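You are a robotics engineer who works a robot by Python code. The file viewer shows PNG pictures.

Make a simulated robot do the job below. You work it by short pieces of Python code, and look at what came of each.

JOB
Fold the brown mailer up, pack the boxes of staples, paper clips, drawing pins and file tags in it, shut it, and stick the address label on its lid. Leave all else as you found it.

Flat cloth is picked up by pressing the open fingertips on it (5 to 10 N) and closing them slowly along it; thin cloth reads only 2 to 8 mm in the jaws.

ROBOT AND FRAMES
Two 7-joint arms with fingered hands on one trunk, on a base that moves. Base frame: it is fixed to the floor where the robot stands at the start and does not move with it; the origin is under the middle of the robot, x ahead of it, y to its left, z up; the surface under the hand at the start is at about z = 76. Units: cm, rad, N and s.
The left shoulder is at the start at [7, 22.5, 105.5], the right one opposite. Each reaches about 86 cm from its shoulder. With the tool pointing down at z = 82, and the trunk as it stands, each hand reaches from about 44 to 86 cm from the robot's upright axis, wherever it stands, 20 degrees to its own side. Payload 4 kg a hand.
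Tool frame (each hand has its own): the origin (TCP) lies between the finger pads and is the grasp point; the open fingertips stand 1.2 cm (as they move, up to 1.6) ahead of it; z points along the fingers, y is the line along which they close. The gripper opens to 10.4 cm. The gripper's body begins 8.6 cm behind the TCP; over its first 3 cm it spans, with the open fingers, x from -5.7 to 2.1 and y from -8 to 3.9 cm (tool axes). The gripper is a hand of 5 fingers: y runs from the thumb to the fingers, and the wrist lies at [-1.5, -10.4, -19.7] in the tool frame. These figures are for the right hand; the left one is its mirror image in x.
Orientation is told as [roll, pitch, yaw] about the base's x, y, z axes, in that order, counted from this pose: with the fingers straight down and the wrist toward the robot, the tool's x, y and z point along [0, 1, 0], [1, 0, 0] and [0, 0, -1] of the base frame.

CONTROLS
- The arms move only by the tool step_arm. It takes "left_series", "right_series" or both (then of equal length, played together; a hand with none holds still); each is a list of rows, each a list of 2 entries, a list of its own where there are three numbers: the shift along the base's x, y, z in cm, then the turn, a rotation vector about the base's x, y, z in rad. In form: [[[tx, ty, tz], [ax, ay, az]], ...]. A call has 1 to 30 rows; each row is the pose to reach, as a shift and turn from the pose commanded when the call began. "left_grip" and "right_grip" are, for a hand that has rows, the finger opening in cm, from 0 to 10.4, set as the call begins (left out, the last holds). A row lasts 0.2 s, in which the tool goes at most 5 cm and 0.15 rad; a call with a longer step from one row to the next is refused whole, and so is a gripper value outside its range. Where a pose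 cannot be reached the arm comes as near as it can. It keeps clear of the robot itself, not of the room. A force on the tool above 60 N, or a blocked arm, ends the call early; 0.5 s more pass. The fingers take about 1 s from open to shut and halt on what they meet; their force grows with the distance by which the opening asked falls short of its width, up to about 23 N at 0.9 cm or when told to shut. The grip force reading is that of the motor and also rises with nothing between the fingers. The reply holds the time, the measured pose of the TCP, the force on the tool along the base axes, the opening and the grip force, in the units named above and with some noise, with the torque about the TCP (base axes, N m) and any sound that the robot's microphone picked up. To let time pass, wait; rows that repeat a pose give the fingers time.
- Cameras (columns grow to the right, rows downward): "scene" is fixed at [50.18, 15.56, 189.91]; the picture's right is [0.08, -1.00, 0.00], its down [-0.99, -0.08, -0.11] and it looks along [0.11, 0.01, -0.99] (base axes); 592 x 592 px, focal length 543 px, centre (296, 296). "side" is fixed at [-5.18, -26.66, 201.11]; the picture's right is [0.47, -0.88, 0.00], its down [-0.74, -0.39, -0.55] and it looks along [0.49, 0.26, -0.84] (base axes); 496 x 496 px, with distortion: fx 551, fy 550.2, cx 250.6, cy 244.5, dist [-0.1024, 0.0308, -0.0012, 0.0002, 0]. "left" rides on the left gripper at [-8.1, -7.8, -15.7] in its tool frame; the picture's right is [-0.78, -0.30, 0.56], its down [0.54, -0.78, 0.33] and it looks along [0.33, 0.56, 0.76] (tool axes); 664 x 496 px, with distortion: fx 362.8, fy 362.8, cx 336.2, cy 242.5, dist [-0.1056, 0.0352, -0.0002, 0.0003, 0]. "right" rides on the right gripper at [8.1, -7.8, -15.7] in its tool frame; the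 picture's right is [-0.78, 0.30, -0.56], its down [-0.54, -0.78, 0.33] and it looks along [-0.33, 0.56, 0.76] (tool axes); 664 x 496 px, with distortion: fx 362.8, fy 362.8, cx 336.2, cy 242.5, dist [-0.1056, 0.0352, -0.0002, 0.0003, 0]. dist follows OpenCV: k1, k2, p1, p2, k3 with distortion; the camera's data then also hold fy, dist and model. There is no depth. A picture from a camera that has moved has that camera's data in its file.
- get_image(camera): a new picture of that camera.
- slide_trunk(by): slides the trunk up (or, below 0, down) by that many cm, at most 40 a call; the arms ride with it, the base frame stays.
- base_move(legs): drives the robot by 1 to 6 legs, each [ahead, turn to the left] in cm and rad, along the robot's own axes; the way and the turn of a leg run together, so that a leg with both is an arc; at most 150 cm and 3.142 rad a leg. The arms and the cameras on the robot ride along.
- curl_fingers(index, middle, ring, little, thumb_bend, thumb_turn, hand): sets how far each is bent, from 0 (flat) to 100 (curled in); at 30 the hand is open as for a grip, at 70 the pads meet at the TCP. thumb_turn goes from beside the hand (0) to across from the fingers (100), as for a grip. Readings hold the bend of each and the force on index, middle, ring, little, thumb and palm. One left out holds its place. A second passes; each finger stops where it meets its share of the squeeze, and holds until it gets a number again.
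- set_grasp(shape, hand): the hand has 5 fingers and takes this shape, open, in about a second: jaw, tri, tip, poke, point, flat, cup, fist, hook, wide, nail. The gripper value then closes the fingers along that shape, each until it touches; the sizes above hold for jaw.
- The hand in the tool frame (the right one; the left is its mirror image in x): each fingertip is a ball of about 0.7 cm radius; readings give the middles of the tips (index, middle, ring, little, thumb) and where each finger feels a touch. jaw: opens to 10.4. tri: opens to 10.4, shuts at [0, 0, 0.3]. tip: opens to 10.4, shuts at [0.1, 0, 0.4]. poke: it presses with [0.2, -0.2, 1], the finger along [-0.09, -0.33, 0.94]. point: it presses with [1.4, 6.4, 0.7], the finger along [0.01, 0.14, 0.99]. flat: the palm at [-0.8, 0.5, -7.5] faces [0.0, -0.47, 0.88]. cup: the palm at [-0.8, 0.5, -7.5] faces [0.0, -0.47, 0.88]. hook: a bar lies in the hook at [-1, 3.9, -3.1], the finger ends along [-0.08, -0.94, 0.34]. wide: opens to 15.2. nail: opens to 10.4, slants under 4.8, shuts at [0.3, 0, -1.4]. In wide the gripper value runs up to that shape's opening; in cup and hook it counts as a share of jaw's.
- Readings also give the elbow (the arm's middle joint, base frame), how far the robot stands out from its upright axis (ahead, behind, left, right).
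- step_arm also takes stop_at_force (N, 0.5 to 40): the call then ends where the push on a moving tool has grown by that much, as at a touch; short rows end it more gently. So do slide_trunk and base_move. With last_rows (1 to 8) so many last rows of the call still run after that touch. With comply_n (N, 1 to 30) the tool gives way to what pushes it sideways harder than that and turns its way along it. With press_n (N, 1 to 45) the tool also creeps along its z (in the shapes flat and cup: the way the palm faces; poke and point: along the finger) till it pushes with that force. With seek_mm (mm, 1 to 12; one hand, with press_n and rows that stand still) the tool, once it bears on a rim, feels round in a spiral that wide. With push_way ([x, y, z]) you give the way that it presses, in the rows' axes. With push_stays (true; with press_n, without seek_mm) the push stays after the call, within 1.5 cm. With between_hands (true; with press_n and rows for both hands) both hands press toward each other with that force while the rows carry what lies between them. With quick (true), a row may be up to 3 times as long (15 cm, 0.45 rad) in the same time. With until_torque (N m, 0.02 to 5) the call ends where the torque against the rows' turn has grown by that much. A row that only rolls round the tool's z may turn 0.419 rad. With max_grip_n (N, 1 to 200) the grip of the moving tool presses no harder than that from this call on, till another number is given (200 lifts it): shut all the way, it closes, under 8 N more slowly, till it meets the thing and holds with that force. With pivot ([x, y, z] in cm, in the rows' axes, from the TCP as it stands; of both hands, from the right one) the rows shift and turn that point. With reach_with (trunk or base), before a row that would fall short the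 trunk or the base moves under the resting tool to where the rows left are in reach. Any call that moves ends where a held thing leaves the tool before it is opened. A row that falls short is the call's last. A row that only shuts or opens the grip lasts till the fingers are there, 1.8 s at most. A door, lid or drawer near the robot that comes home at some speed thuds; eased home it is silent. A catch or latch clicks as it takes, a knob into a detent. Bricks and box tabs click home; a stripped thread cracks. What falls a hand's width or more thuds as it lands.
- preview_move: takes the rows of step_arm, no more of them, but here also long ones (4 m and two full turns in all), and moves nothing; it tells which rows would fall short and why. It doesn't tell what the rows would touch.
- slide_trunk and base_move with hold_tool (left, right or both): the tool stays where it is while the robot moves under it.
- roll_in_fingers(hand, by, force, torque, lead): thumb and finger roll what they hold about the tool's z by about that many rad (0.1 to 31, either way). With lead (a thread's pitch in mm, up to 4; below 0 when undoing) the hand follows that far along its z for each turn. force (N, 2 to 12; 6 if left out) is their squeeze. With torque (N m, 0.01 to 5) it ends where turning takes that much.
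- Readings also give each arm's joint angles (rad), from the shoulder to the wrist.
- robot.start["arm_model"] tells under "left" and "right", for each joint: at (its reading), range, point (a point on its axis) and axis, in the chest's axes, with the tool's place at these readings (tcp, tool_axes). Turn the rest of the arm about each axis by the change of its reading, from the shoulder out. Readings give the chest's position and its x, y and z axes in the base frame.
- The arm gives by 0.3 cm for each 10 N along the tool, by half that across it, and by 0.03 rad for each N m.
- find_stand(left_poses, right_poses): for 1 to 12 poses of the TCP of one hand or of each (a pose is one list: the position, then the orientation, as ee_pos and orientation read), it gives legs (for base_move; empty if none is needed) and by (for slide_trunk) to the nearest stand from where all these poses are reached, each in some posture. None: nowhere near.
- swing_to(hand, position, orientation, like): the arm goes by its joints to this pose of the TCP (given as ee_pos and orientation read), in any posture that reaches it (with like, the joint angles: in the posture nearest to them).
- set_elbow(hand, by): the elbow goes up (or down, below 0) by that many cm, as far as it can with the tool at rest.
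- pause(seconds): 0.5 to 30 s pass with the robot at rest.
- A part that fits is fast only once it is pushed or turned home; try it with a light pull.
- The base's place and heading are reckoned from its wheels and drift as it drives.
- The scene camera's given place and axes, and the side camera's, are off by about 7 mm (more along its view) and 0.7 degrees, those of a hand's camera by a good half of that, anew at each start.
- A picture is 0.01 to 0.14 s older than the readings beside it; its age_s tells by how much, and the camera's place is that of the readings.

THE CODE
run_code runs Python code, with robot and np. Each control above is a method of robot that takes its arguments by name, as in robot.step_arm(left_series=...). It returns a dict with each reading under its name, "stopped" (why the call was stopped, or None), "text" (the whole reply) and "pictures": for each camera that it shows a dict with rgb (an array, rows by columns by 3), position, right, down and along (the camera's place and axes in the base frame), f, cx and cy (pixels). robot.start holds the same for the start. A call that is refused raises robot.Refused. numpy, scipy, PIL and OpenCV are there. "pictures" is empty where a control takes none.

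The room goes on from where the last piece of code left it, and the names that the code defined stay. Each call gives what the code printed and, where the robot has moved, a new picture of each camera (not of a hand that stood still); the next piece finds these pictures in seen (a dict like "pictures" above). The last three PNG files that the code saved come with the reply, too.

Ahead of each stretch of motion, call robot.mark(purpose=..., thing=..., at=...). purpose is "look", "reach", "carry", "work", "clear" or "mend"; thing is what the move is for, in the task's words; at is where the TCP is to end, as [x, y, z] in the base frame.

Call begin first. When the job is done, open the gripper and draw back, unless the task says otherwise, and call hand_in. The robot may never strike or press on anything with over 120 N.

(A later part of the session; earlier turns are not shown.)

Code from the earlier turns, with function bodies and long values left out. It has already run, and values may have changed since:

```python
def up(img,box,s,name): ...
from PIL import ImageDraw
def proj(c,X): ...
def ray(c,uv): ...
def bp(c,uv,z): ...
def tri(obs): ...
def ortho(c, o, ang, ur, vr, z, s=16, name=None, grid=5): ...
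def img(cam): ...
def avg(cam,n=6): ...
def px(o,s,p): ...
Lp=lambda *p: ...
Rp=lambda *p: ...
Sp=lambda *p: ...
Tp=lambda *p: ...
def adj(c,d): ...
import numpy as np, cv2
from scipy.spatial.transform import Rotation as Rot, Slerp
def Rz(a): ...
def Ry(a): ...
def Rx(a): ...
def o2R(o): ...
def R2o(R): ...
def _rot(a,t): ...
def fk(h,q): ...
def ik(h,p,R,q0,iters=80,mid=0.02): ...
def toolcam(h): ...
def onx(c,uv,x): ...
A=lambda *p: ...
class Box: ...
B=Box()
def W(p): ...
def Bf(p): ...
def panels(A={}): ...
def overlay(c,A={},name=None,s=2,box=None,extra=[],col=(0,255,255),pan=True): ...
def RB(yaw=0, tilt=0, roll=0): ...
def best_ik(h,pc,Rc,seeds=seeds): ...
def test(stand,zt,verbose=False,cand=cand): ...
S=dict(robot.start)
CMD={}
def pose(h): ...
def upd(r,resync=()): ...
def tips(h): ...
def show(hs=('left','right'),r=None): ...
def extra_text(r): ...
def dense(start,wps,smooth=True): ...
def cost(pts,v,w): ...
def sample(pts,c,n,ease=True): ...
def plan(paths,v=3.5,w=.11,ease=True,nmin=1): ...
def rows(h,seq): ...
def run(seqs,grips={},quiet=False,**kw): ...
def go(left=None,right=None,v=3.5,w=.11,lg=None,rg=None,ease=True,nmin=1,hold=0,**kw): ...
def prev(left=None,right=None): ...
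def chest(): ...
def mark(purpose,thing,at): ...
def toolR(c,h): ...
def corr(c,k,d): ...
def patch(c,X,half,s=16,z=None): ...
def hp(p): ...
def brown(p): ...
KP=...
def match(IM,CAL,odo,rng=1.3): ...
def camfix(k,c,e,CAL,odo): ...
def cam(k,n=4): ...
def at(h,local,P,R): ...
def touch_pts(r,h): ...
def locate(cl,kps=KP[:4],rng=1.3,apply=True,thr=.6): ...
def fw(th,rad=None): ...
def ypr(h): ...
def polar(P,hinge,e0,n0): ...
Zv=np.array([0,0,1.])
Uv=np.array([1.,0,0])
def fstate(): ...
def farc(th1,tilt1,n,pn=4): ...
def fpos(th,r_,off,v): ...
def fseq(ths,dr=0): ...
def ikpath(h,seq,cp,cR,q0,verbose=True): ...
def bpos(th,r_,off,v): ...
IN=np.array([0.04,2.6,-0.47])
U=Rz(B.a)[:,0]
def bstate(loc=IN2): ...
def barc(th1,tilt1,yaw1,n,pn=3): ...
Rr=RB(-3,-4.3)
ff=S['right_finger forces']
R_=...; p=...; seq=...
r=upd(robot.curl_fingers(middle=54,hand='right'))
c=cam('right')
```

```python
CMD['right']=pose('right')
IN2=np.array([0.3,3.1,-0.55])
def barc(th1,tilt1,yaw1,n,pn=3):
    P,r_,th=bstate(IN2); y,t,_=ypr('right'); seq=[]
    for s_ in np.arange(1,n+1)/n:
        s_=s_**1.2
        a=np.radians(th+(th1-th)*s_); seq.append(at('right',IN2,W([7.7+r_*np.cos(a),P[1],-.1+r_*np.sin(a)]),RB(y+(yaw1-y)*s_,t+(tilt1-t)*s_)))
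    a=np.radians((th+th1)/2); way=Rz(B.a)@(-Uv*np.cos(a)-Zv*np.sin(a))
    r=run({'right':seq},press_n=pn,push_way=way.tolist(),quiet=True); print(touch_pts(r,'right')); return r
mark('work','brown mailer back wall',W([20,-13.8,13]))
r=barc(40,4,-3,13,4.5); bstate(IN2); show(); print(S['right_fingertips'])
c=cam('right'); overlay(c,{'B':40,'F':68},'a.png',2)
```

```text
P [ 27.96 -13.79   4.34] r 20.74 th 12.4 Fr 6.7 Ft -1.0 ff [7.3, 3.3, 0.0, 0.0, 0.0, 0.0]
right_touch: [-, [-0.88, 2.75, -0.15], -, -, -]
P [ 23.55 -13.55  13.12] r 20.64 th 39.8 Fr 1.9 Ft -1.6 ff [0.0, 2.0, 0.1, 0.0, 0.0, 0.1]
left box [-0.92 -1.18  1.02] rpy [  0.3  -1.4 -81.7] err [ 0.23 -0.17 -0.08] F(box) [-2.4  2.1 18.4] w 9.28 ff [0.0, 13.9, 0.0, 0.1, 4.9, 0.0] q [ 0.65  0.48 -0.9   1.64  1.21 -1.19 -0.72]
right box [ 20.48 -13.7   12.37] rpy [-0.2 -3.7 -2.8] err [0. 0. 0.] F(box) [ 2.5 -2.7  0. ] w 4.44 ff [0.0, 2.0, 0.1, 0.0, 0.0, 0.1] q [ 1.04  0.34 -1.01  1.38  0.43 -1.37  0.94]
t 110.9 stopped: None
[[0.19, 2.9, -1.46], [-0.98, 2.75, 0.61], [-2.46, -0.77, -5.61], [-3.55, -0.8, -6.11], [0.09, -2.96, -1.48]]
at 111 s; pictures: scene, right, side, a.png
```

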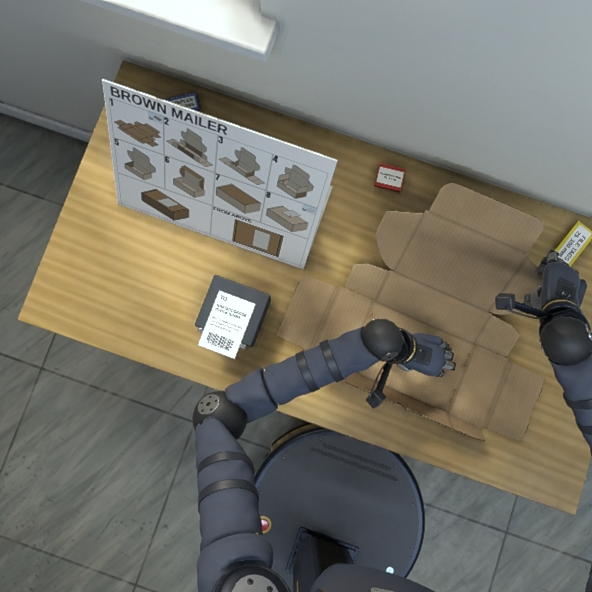

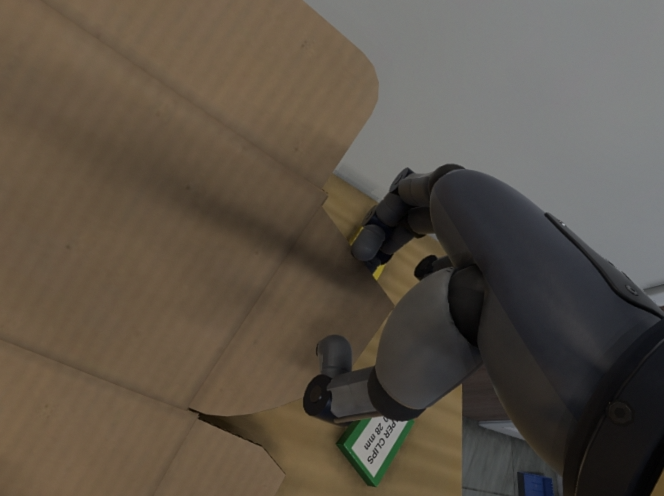

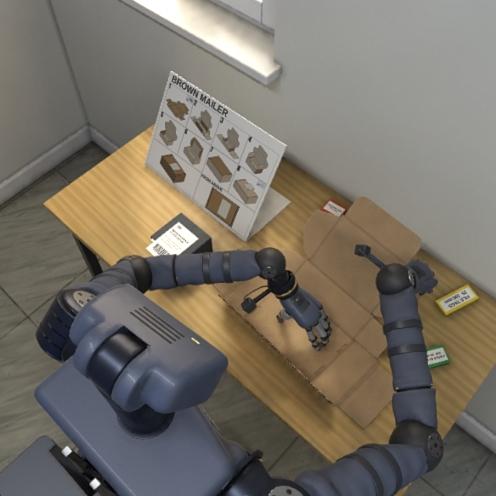

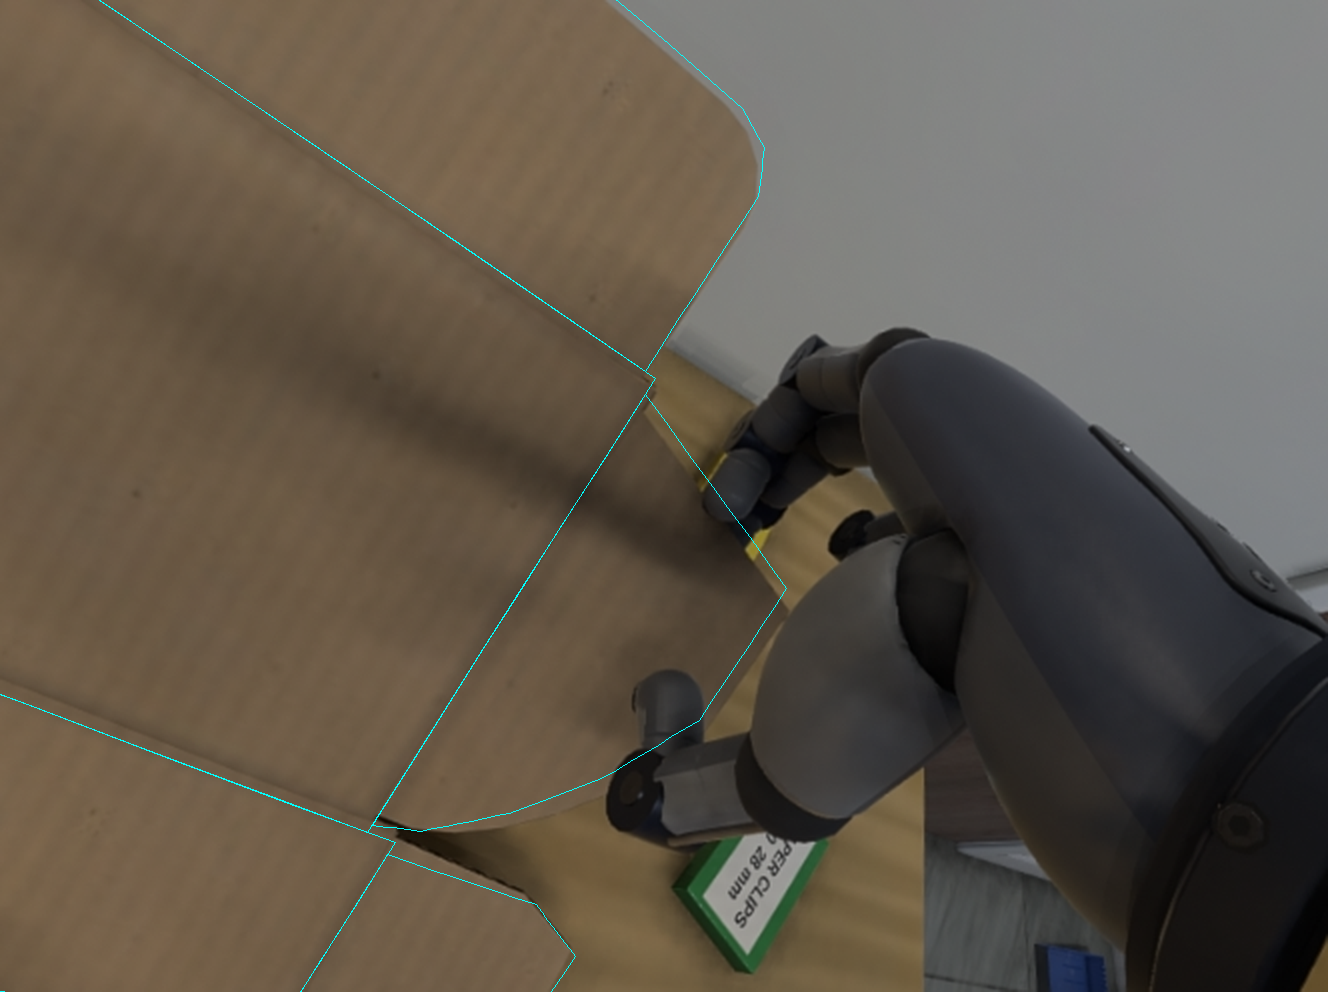

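```python
mark('work','brown mailer back wall',W([4,-13.8,20]))
r=barc(66,10,2,10,2.0); r=barc(92,14,8,9,2.0); bstate(IN2); show(); print(S['right_fingertips'])
c=cam('right'); overlay(c,{'B':92,'F':68},'a.png',2)
c=cam('side'); overlay(c,{'B':92,'F':68},'b.png',4,(200,150,480,440))
```

```text
P [ 23.55 -13.55  13.12] r 20.64 th 39.8 Fr 1.9 Ft -1.6 ff [0.0, 2.0, 0.1, 0.0, 0.0, 0.1]
right_touch: [[0.24, 3.09, -0.96], [-0.92, 2.36, 0.08], -, -, -]
P [ 15.93 -13.52  18.53] r 20.36 th 66.2 Fr -0.4 Ft -3.0 ff [3.7, 5.4, 0.0, 0.0, 0.0, 0.0]
right_touch: [[0.2, 2.85, -1.04], [-1.06, 2.41, 0.38], -, -, -]
P [  6.86 -13.4   20.38] r 20.50 th 92.3 Fr 0.8 Ft -1.7 ff [6.6, 6.9, 0.0, 0.1, 0.1, 0.0]
left box [-1.01 -1.17  1.01] rpy [  0.5  -1.4 -81.8] err [ 0.14 -0.15 -0.09] F(box) [-1.2  1.  18.3] w 9.32 ff [0.0, 13.3, 0.0, 0.0, 5.0, 0.0] q [ 0.65  0.48 -0.9   1.64  1.21 -1.19 -0.72]
right box [  4.07 -14.12  19.09] rpy [ -0.3 -14.2   8.3] err [0. 0. 0.] F(box) [1.7 2.5 0.9] w 3.92 ff [6.6, 6.9, 0.0, 0.1, 0.1, 0.0] q [ 0.88  0.6  -0.99  2.21  0.34 -1.63  1.06]
t 115.8 stopped: None
[[0.28, 2.42, -1.58], [-1.24, 2.79, 0.37], [-2.46, -0.77, -5.61], [-3.55, -0.8, -6.11], [0.09, -2.96, -1.48]]
at 116 s; pictures: scene, right, side, a.png, b.png
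```

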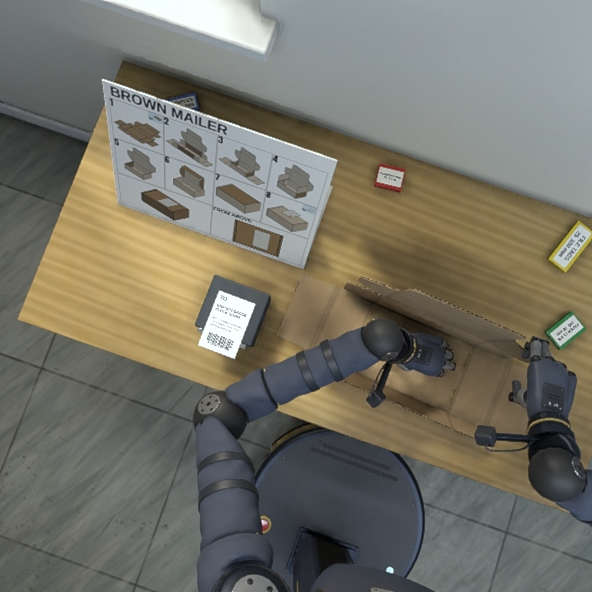

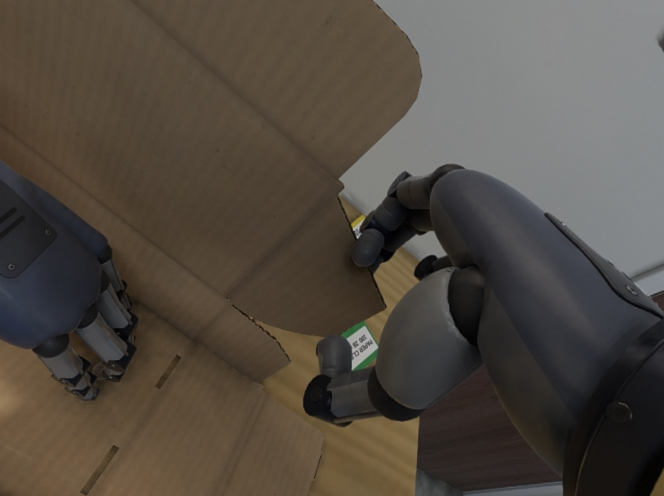

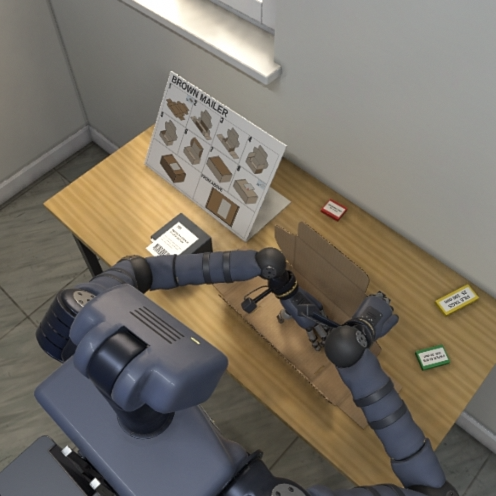

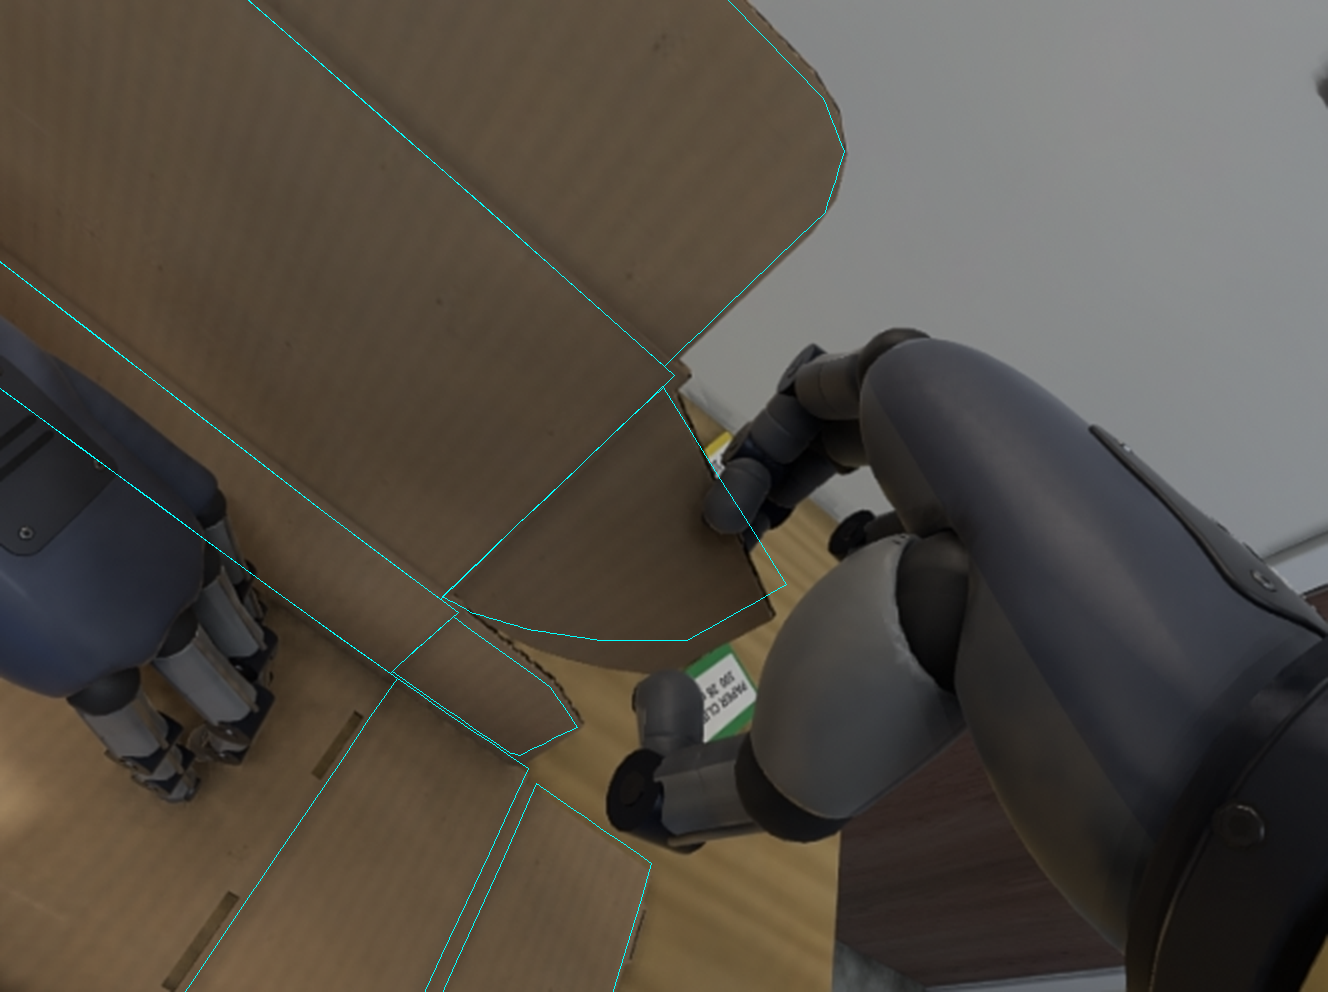

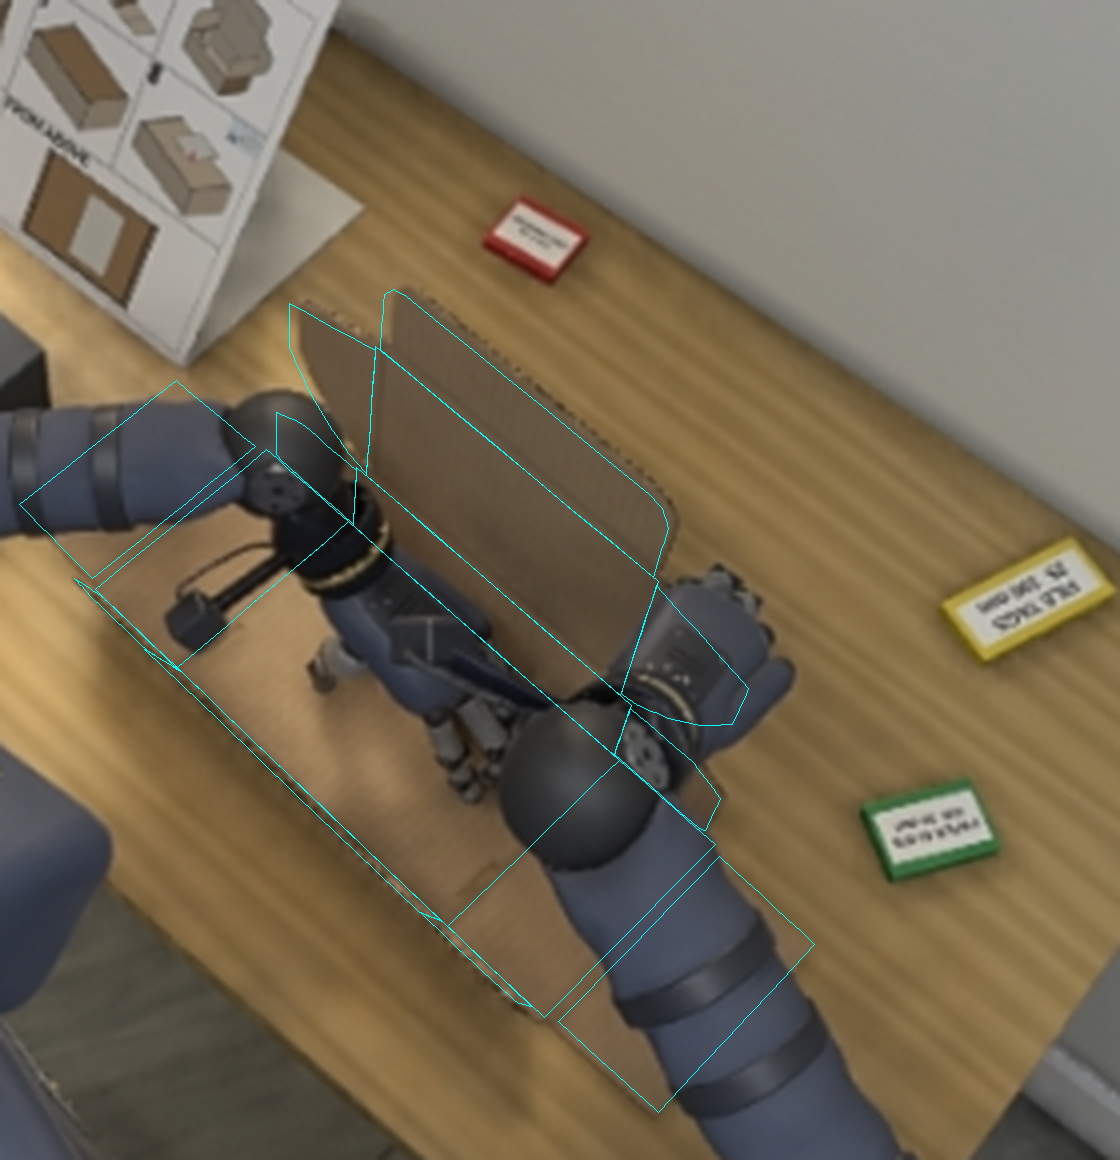

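```python
lib4=r'''
def hand_spheres(h,tp=None):
    tp=np.array(S[h+'_fingertips'] if tp is None else tp,float).copy()
    if h=='left': tp[:,0]*=-1
    out=[]
    def cap(a,b,ra,rb,nm,n=None):
        a=np.array(a,float);b=np.array(b,float); n=n or max(2,int(np.linalg.norm(b-a)/(.8*min(ra,rb)))+1)
        for t in np.linspace(0,1,n): out.append((a+(b-a)*t,ra+(rb-ra)*t,nm))
    def two(m,t,l1,l2,sg):
        d=t-m; L=min(np.linalg.norm(d[1:]),l1+l2-.01); e=d[1:]/np.linalg.norm(d[1:]); a=(L*L+l1*l1-l2*l2)/(2*L); hh=np.sqrt(max(l1*l1-a*a,0))
        n=np.array([e[1],-e[0]])*sg; return np.r_[m[0]+(t[0]-m[0])*.5,m[1:]+a*e+hh*n]
    for i,(nm,m,l1,l2) in enumerate([('index',(0.9,3.6,-7.9),4.5,4.3),('middle',(-1.2,3.6,-7.9),4.5,4.5),('ring',(-3.1,3.4,-8.0),4.4,4.3),('little',(-4.9,2.8,-8.6),3.9,3.6)]):
        m=np.array(m); t=tp[i]; L=np.linalg.norm(t-m); l2e=l2*np.interp(L,[4.5,8.5],[.85,1])
        j=two(m,t,l1,l2e,1); mid=(j+t)/2; e=(t-j)/np.linalg.norm(t-j); mid=mid+np.array([0,e[2],-e[1]])*np.interp(L,[4.5,8.6],[1.0,.1])
        cap(m,j,1.0,.9,nm); cap(j,mid,.9,.8,nm); cap(mid,t,.8,.72,nm+'tip')
    c=np.array([0,-1.9,-8.7]); t=tp[4]; j=two(c,t,4.4,5.6 if np.linalg.norm(t-c)>8.5 else 4.6,-1)
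    mid=j+(t-j)*.58; e=(t-j)/np.linalg.norm(t-j); mid=mid-np.array([0,e[2],-e[1]])*np.interp(np.linalg.norm(t-c),[6,7.3,9.5],[1.6,1.5,.1])
    cap(c,j,2.0,1.4,'thenar'); cap(j,mid,1.0,.95,'thumb'); cap(mid,t,.9,.8,'thumbtip')
    for x in(.6,-1.7,-4.1): cap((x,2.3,-8.9),(x*.6-.6,-3.8,-12.2),1.7,2.1,'palm')
    cap((-1.5,-6.0,-13.8),(-1.5,-10.4,-19.7),3.9,5.2,'wrist',4)
    out.append((np.array([8.6,-8.6,-16.8]),2.6,'camera')); cap((2,-8.8,-17),(8,-8.6,-16.8),1,1,'stalk')
    P=np.array([o[0] for o in out]); 
    if h=='left': P[:,0]*=-1
    return P,np.array([o[1] for o in out]),[o[2] for o in out]
def polydist(X,poly):
    n=np.cross(poly[1]-poly[0],poly[2]-poly[1]); n/=np.linalg.norm(n)
    inside=np.ones(len(X),bool); de=np.full(len(X),1e9)
    for a,b in zip(poly,np.roll(poly,-1,0)):
        ab=b-a; inside&=(np.cross(ab,X-a)@n)>=0
        t=np.clip((X-a)@ab/(ab@ab),0,1); de=np.minimum(de,np.linalg.norm(X-a-t[:,None]*ab,axis=1))
    return np.where(inside,np.abs((X-poly[0])@n),de)
ENV={'board':np.array([[68.5,14.1,76],[79.3,55,76],[94,51,102.6],[82.9,10.3,103]]),
     'disp':np.array([[50.6,23.3,83.3],[53.6,34.6,83.3],[64.6,31.7,83.3],[61.6,20.4,83.3]])}
def clear(h,ps,A,tp=None,thr=1.0,skip=(),env=True,top=6):
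    P,rad,nm=hand_spheres(h,tp); res={}
    for k,(p,R) in enumerate(ps):
        Ak=A[k] if isinstance(A,list) else A
        polys={n:W(v) for n,v in panels(Ak).items() if n not in skip}
        if env: polys.update(ENV)
        X=p+P@R.T
        ds={n:polydist(X,v)-rad-.1 for n,v in polys.items()}
        if 'table' not in skip: ds['table']=X[:,2]-rad-76.0
        for n,d in ds.items():
            for i in np.where(d<thr)[0]:
                key=(nm[i],n)
                if key not in res or d[i]<res[key][0]: res[key]=(round(float(d[i]),1),k)
    print(h,sorted([(v[0],k[0],k[1],'@%d'%v[1]) for k,v in res.items()])[:top*2])
def handdist(pl,pr,tl=None,tr=None):
    Pl,rl,nl=hand_spheres('left',tl);Pr,rr,nr=hand_spheres('right',tr)
    d=np.linalg.norm((pl[0]+Pl@pl[1].T)[:,None]-(pr[0]+Pr@pr[1].T)[None],axis=-1)-rl[:,None]-rr[None]
    i,j=np.unravel_index(d.argmin(),d.shape); return round(float(d[i,j]),1),nl[i],nr[j]
def drawhand(im,c,h,s,box,ps=None,tp=None):
    P,rad,nm=hand_spheres(h,tp); p,R=ps or pose(h); X=p+P@R.T; d=ImageDraw.Draw(im)
    z=(X-c['position'])@c['along']; uv=(proj(c,X)-box[:2])*s
    for (x,y),r_,zz,Xi in zip(uv,rad,z,X):
        if zz>4 and zz>.55*np.linalg.norm(Xi-c['position']): rr=r_*c['f']/zz*s; d.ellipse([x-rr,y-rr,x+rr,y+rr],outline=(255,255,0))
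    return im
'''
exec(lib4)
c=cam('side'); bx=(200,200,460,440); im=overlay(c,{},None,4.5,bx,pan=False,extra=[np.vstack([v,v[:1]]) for v in ENV.values()]); drawhand(im,c,'left',4.5,bx); drawhand(im,c,'right',4.5,bx); im.save('a.png')
c=cam('right'); bx=(0,0,664,496); im=overlay(c,{},None,1.6,bx,pan=False); drawhand(im,c,'left',1.6,bx); drawhand(im,c,'right',1.6,bx); im.save('b.png')
CMD['left']=pose('left')
Lw=[(W([-2,-.5,3.2]),RB(-82,0)),(W([-2.8,12,4]),RB(-72,0)),(W([-2,21,4]),RB(-40,0)),(W([-.3,23.2,2.4]),RB(-20,0))]
seq=plan({'left':Lw})['left']
clear('left',seq,{'B':96,'F':68},thr=1.5)
fin=(W([-.3,23.2,1.0]),RB(-20,0))
clear('left',[fin]*9,[{'B':b,'F':68} for b in range(96,177,10)],thr=2,skip=('table','L','Li'))
```

```text
left [(1.1, 'middletip', 'Li', '@12'), (1.3, 'indextip', 'Li', '@12'), (1.4, 'thumbtip', 'Li', '@12'), (1.5, 'littletip', 'BL', '@7'), (1.5, 'middletip', 'table', '@12')]
left [(1.0, 'index', 'BL', '@2'), (1.1, 'indextip', 'BL', '@4')]
at 119 s; pictures: a.png, b.png
```

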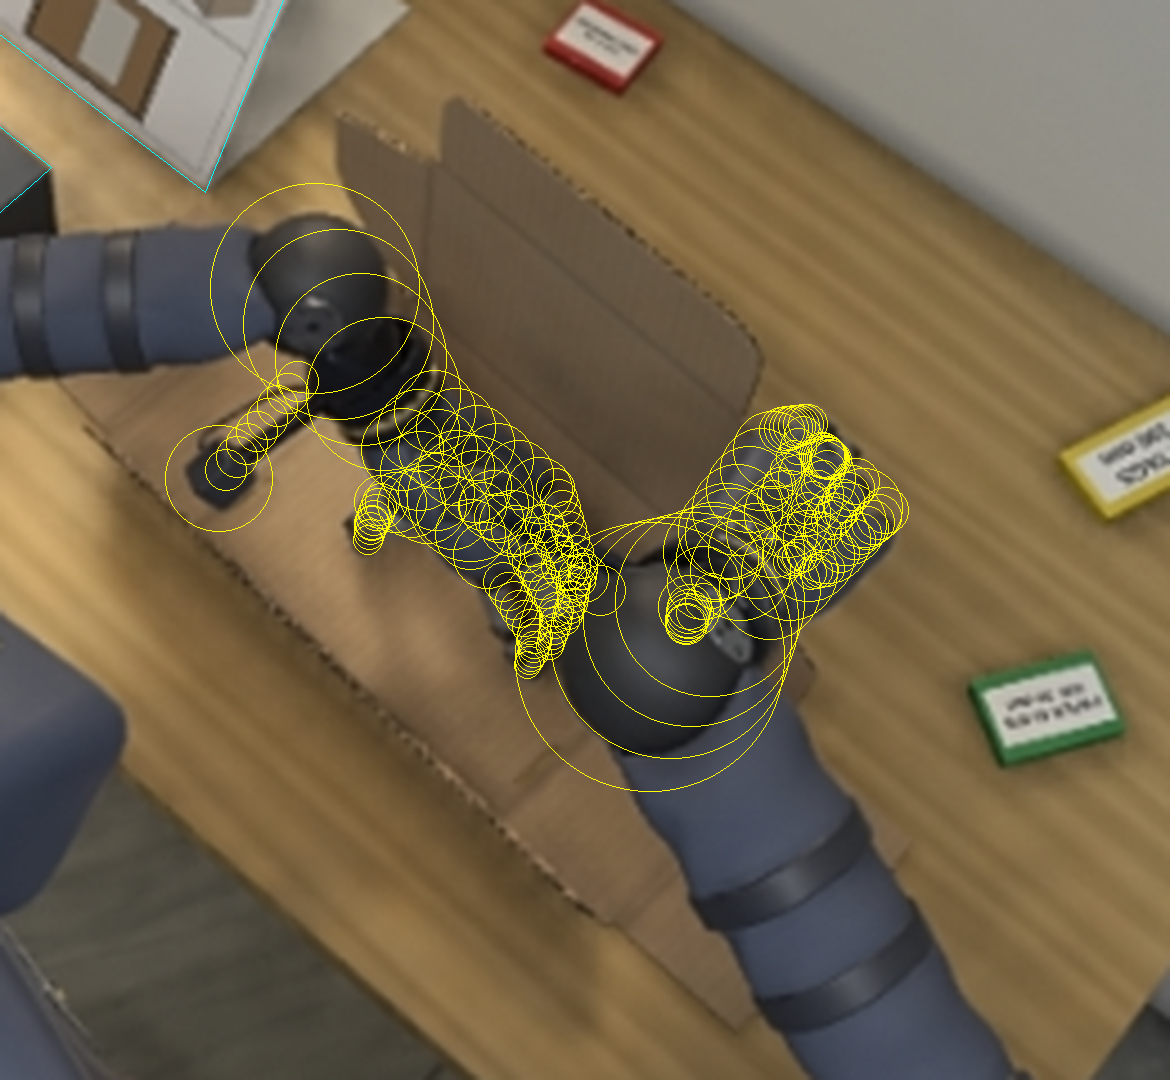

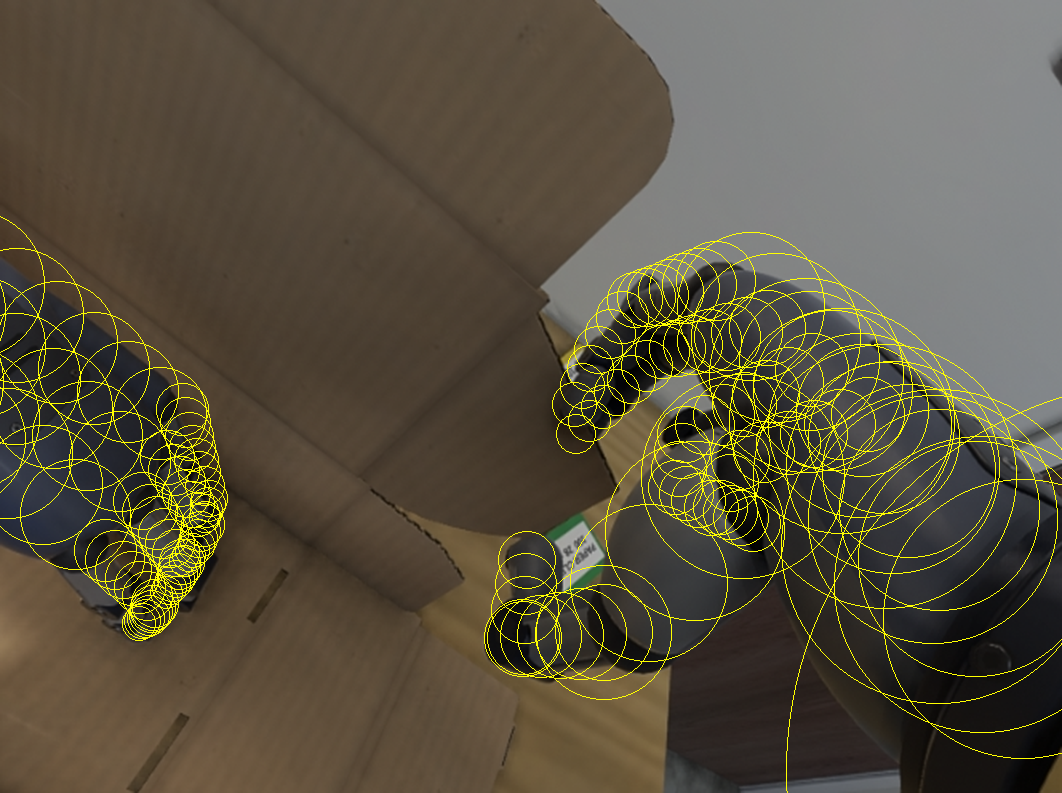

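```python
lib4=lib4.replace("3.9,5.2,'wrist'","3.3,4.2,'wrist'").replace(",2.6,'camera'",",2.1,'camera'"); exec(lib4)
P,r_,th=bstate(IN2); y,t,_=ypr('right')
mark('work','brown mailer back wall',W([3,-14,19]))
seq=[at('right',IN2,W([7.7+r_*np.cos(np.radians(a)),P[1],-.1+r_*np.sin(np.radians(a))]),RB(y,t)) for a in(93.5,95,96,96,96,96)]
r=run({'right':seq},press_n=4,push_way=[0,0,-1],push_stays=True); bstate(IN2)
mark('reach','brown mailer left side wall',fin[0])
r=go(left=Lw,v=3.6)
p,R=CMD['left']; show()
r=run({'left':[(p+[0,0,-d],R) for d in(.6,1.0,1.25,1.3,1.3,1.3,1.3)]},press_n=18,push_way=[0,0,-1],push_stays=True)
show(); bstate(IN2); print(Bf(tips('left')))
cr=cam('right'); cl=cam('left'); locate([cr,cl,cam('scene')],KP[:4]+KP[17:21],apply=False)
overlay(cr,{'B':96,'F':68},'a.png',1.6); overlay(cl,{'B':96,'F':68},'b.png',1.6)
```

```text
P [  6.86 -13.4   20.38] r 20.50 th 92.3 Fr 0.8 Ft -1.7 ff [6.6, 6.9, 0.0, 0.1, 0.1, 0.0]
  > ['left_mean force: [0.27, 2.63, 17.47]', 'left_still pressing with: 18', 'left_touch: [-, [0.75, 6.22, 1.24], -, -, [-0.49, -6.2, 0.91]]', 'right_mean force: [0.68, -0.74, 3.58]', 'right_still pressing with: 4', 'right_touch: [[0.17, 2.75, -0.96], [-0.9, 2.42, 0.33], -, -, -]', "right joints allow a turn about the tool's z of: [0.524, -4.363]"]
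P [  5.58 -13.54  20.18] r 20.39 th 96.0 Fr 3.3 Ft -0.4 ff [7.7, 7.5, 0.0, 0.0, 0.1, 0.1]
  > ['left_touch: [-, [1.21, 6.2, 1.15], -, -, -]', 'right_still pressing with: 4', 'right_touch: [[0.23, 2.78, -1.03], [-1.01, 2.41, 0.34], -, -, -]', "left joints allow a turn about the tool's z of: [3.142, -2.094]"]
  !! off target left [ 0.1  0.1 -1. ]
left box [-0.24 23.31  1.4 ] rpy [ -0.7   1.3 -20.2] err [0. 0. 0.] F(box) [-0.6 -0.8  2.1] w 10.29 ff [0.0, 1.9, 0.0, 0.0, 0.0, 0.0] q [ 0.29  0.95 -0.54  1.88  0.86 -0.97  0.18]
right box [  2.96 -14.19  18.98] rpy [  0.1 -14.    8.2] err [0.18 0.06 0.09] F(box) [ 0.7 -0.3  3.8] w 3.92 ff [6.9, 6.5, 0.1, 0.0, 0.0, 0.0] q [ 0.87  0.61 -0.99  2.26  0.33 -1.65  1.08]
t 124.3 stopped: None
  > ['left_mean force: [-4.89, 4.02, 20.4]', 'left_still pressing with: 18', 'left_touch: [-, [0.95, 6.04, 1.19], -, -, -]', 'right_mean force: [0.93, -0.03, 4.11]', 'right_still pressing with: 4', 'right_touch: [[0.2, 2.86, -1.04], [-0.75, 2.38, 0.31], -, -, -]', "left joints allow a turn about the tool's z of: [3.142, -2.269]"]
left box [-0.24 23.33  0.99] rpy [  0.   -1.1 -20.1] err [0. 0. 0.] F(box) [-7.2  2.7 19.3] w 10.29 ff [0.0, 19.6, 0.1, 0.1, 0.0, 0.0] q [ 0.26  0.95 -0.53  1.88  0.83 -0.92  0.18]
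right box [  2.66 -14.29  18.91] rpy [  0.1 -14.2   8.1] err [-0.12 -0.04  0.02] F(box) [ 1.3 -1.6  3.5] w 3.92 ff [8.4, 7.1, 0.1, 0.0, 0.1, 0.1] q [ 0.86  0.61 -0.99  2.25  0.33 -1.65  1.08]
t 126.2 stopped: None
P [  5.45 -13.59  20.2 ] r 20.43 th 96.3 Fr 3.3 Ft -1.7 ff [8.4, 7.1, 0.1, 0.0, 0.1, 0.1]
[[ 4.86607483 20.778012    0.82344844]
 [ 5.63029403 22.29788079  0.58729618]
 [ 6.23262516 23.77055748  1.13858609]
 [ 6.47808028 25.41657435  2.92222851]
 [-5.93078153 25.35110381  0.75923005]]
locate n 5 shift [ 0.13  0.08 -1.5 ] res 0.2
at 126 s; pictures: scene, right, left, side, a.png, b.png
```

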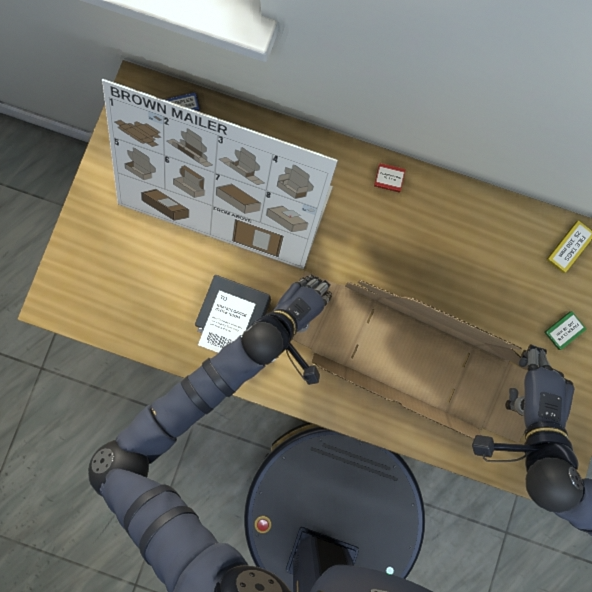

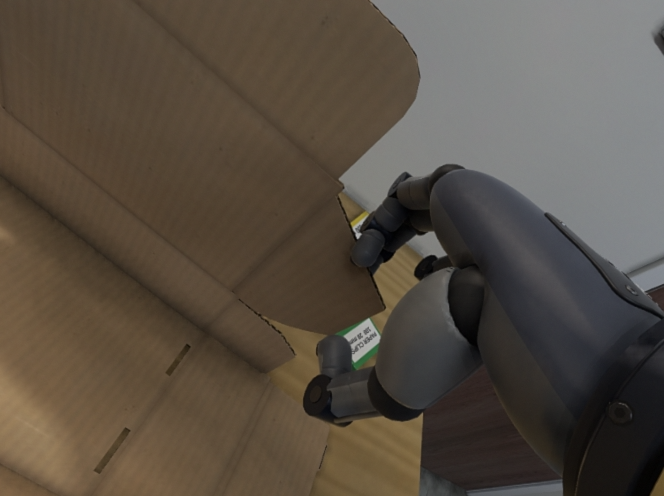

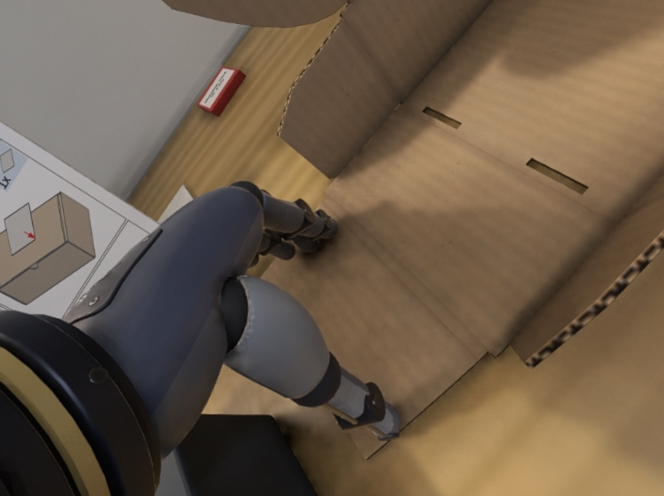

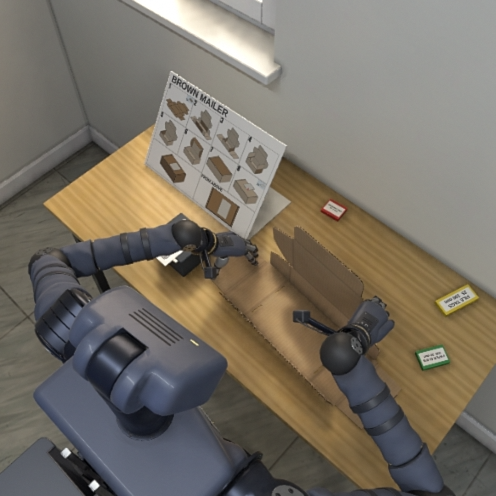

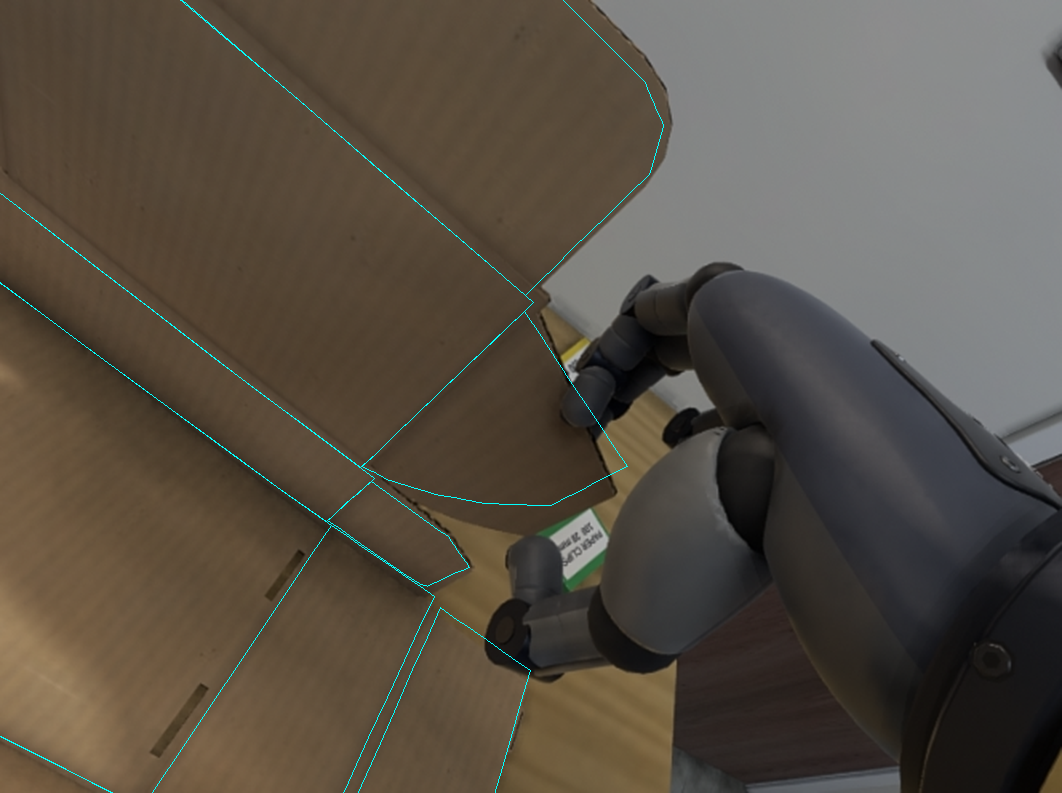

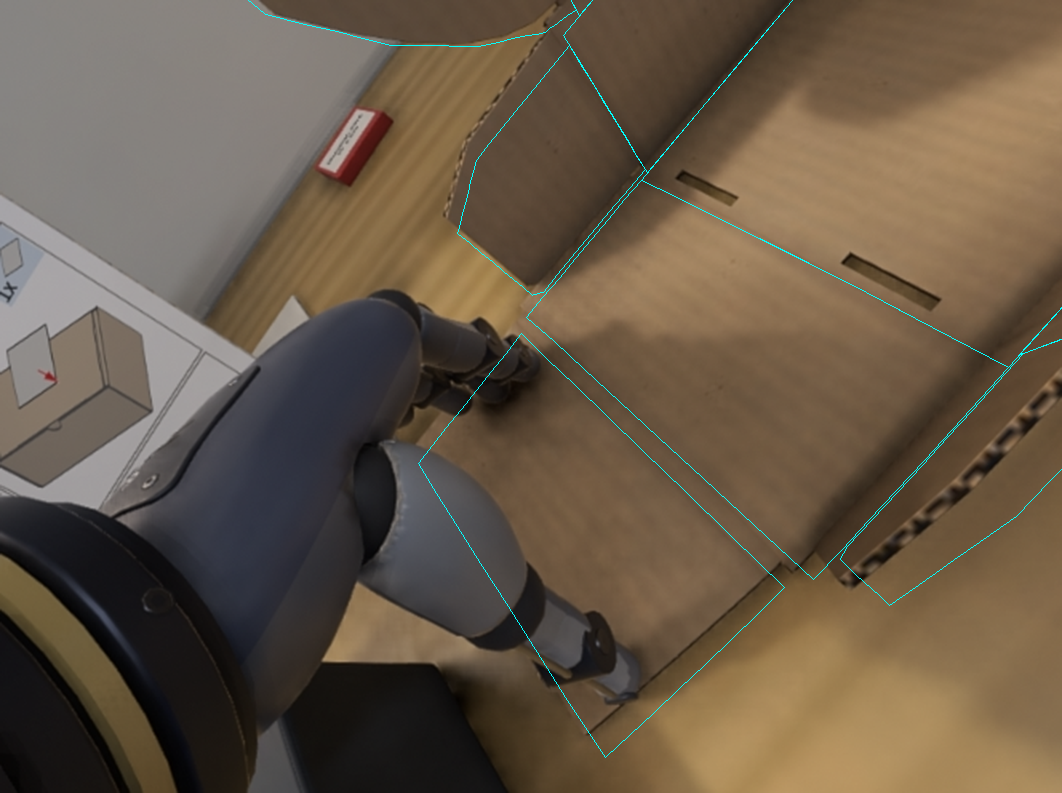

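```python
B.o=W([.13,.08,0]); B.a+=-1.5
def resync(h):
    p,R=pose(h); F=np.array(S[h+'_ft_force'],float)
    if np.linalg.norm(F)<2.5: CMD[h]=(p,R); return
    Ft=R.T@F; T=np.array(S[h+'_wrist_torque'],float)
    CMD[h]=(p-R@(Ft*[.015,.015,.03]),Rot.from_rotvec(-.03*T).as_matrix()@R)
y,t,ro=ypr('left'); p,R=pose('left'); CMD['left']=(p,R); ML=np.array(S['left_fingertips'][1]); Pm=p+R@ML
mark('work','brown mailer left side wall',p)
r=run({'left':[at('left',ML,Pm,RB(y,t+d,ro)) for d in(1,2,2.8,2.8,2.8)]},press_n=20,push_way=[0,0,-1],push_stays=True)
show()
MB=np.array([-1.1,2.75,0.5])
def bseq(ths,v=-14.8):
    return [at('right',MB,W(bpos(th,np.interp(th,[96,175],[19.2,18.6]),.9,v)),RB(np.interp(th,[96,130,175],[10,22,32]),np.interp(th,[96,130,175],[13,2,-4]))) for th in ths]
print(Bf(tips('right')[1]),polar(Bf(tips('right')[1]),np.array([7.7,0,-.1]),Uv,Zv))
ths=[96,110,120,130,140,150,160,170,175]
cp,cR=chest(); ikpath('right',bseq(ths),cp,cR,S['right_joint angles'])
tp=np.array(S['right_fingertips']); tp[0]=[0.3,-.3,-4]
clear('right',bseq(ths),[{'B':t,'F':68 if t<159 else 30} for t in ths],tp=tp,thr=1.5)
```

```text
> ['left_mean force: [-0.94, 0.48, 18.97]', 'left_still pressing with: 20', 'left_touch: [-, [1.04, 6.82, 1.05], -, -, [0.05, -6.1, 0.54]]', 'right_mean force: [0.83, -0.12, 3.98]', 'right_still pressing with: 4', 'right_touch: [[0.15, 2.86, -1.01], [-0.88, 2.39, 0.46], -, -, -]', "left joints allow a turn about the tool's z of: [3.142, -2.269]"]
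left box [-0.89 23.03  0.81] rpy [ -0.1  -1.9 -18.8] err [0. 0. 0.] F(box) [-0.7 -0.1 18.8] w 10.29 ff [0.0, 9.0, 0.0, 0.0, 9.8, 0.0] q [ 0.24  0.96 -0.53  1.88  0.83 -0.89  0.18]
right box [  3.01 -14.3   18.95] rpy [  0.1 -14.1   9.6] err [-0.01 -0.05  0.06] F(box) [ 1.1 -0.4  3.9] w 3.92 ff [6.8, 6.1, 0.0, 0.0, 0.1, 0.0] q [ 0.86  0.61 -0.99  2.26  0.33 -1.65  1.08]
t 127.7 stopped: None
[  5.96204884 -14.9154302   19.2611809 ] (np.float64(19.43902775237566), np.float64(95.12939255332242))
[  4. -14.  19.] q [ 0.95  0.64 -1.06  2.23  0.4  -1.62  1.13] err 0.0 0.00 mar 0.29(j4) elb [-15. -47.  25.] wr(chest) [ 37. -12.  -5.]
[ -1. -14.  18.] q [ 1.02  0.71 -1.15  2.34  0.53 -1.61  1.18] err 0.0 0.00 mar 0.18(j4) elb [-15. -49.  28.] wr(chest) [ 34. -13.  -4.]
[ -4. -15.  17.] q [ 1.09  0.76 -1.26  2.4   0.6  -1.57  1.23] err 0.0 0.00 mar 0.12(j4) elb [-15. -50.  29.] wr(chest) [ 32. -14.  -5.]
[ -7. -15.  15.] q [ 1.13  0.79 -1.35  2.44  0.64 -1.53  1.25] err 0.0 0.00 mar 0.07(j4) elb [-15. -51.  30.] wr(chest) [ 31. -14.  -6.]
[ -9. -15.  13.] q [ 1.11  0.81 -1.44  2.48  0.58 -1.5   1.28] err 0.0 0.00 mar 0.04(j4) elb [-16. -51.  30.] wr(chest) [ 29. -14.  -8.]
[-11. -15.  11.] q [ 1.05  0.82 -1.49  2.49  0.51 -1.47  1.27] err 0.0 0.00 mar 0.02(j4) elb [-17. -52.  29.] wr(chest) [ 28. -14. -10.]
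[-13. -15.   8.] q [ 0.96  0.83 -1.52  2.47  0.43 -1.42  1.23] err 0.0 0.00 mar 0.04(j4) elb [-18. -52.  27.] wr(chest) [ 27. -14. -13.]
[-13. -15.   5.] q [ 0.86  0.83 -1.53  2.43  0.36 -1.36  1.17] err 0.0 0.00 mar 0.08(j4) elb [-19. -52.  25.] wr(chest) [ 27. -15. -15.]
[-14. -15.   3.] q [ 0.79  0.83 -1.5   2.4   0.33 -1.33  1.12] err 0.0 0.00 mar 0.12(j4) elb [-20. -52.  24.] wr(chest) [ 27. -15. -17.]
right [(-0.1, 'middletip', 'FR', '@8'), (0.1, 'middletip', 'fR', '@0'), (0.7, 'index', 'fR', '@0'), (0.8, 'indextip', 'fR', '@0'), (1.1, 'middle', 'fR', '@0')]
at 128 s; pictures: scene, side
```

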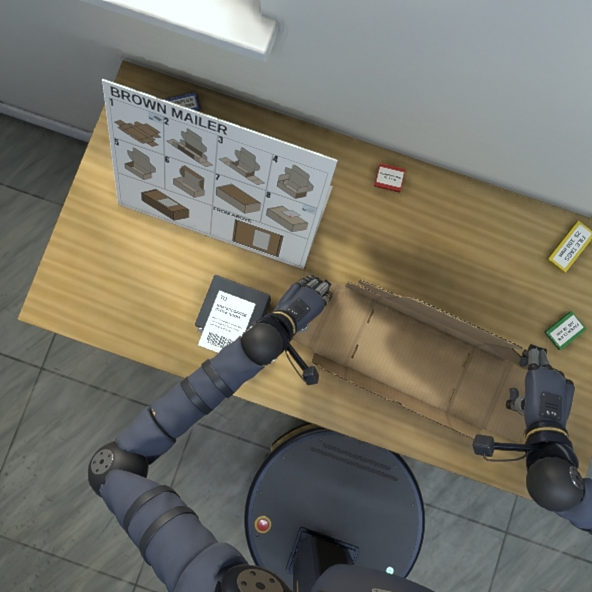

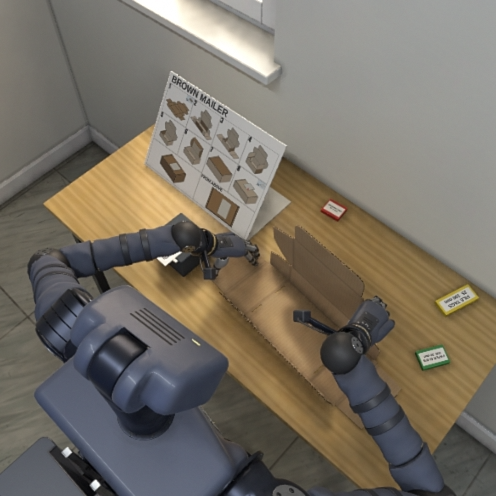

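```python
def bseq(ths,v=-14.6):
    return [at('right',MB,W(bpos(th,np.interp(th,[96,150,175],[19.2,18.5,18.4]),.9,v)),RB(np.interp(th,[96,130,175],[10,22,32]),np.interp(th,[96,130,150,175],[13,-2,-8,-6]))) for th in ths]
mark('work','brown mailer back wall',bseq([150])[0][0])
r=upd(robot.curl_fingers(index=92,hand='right')); print(S['right_fingertips'],S['right_bend'],S['right_finger forces'],extra_text(r))
resync('right'); show(('right',))
c=cam('right'); overlay(c,{'B':96,'F':68},'a.png',1.6)
```

```text
[[0.54, 1.78, -1.51], [-1.09, 2.87, 0.38], [-2.46, -0.77, -5.61], [-3.55, -0.8, -6.11], [0.09, -2.96, -1.48]] [72.0, 53.0, 95.0, 96.0, 40.0, 100.0] [7.4, 0.0, 0.0, 0.1, 0.1, 0.0] ['left_mean force: [0.0, 0.01, 18.91]', 'left_still pressing with: 20', 'left_touch: [-, [1.01, 6.4, 0.98], -, -, [0.18, -6.49, 0.62]]', 'right_mean force: [-0.52, -2.64, 6.47]', 'right_touch: [[0.6, 2.29, -0.99], -, -, -, -]']
right box [  3.06 -14.59  19.  ] rpy [  0.3 -14.3   9.2] err [-0.01 -0.05  0.21] F(box) [ 0.9 -3.3  7.3] w 3.36 ff [7.4, 0.0, 0.0, 0.1, 0.1, 0.0] q [ 0.86  0.61 -0.98  2.26  0.33 -1.66  1.08]
t 129.0 stopped: None
at 129 s; pictures: scene, right, left, side, a.png
```

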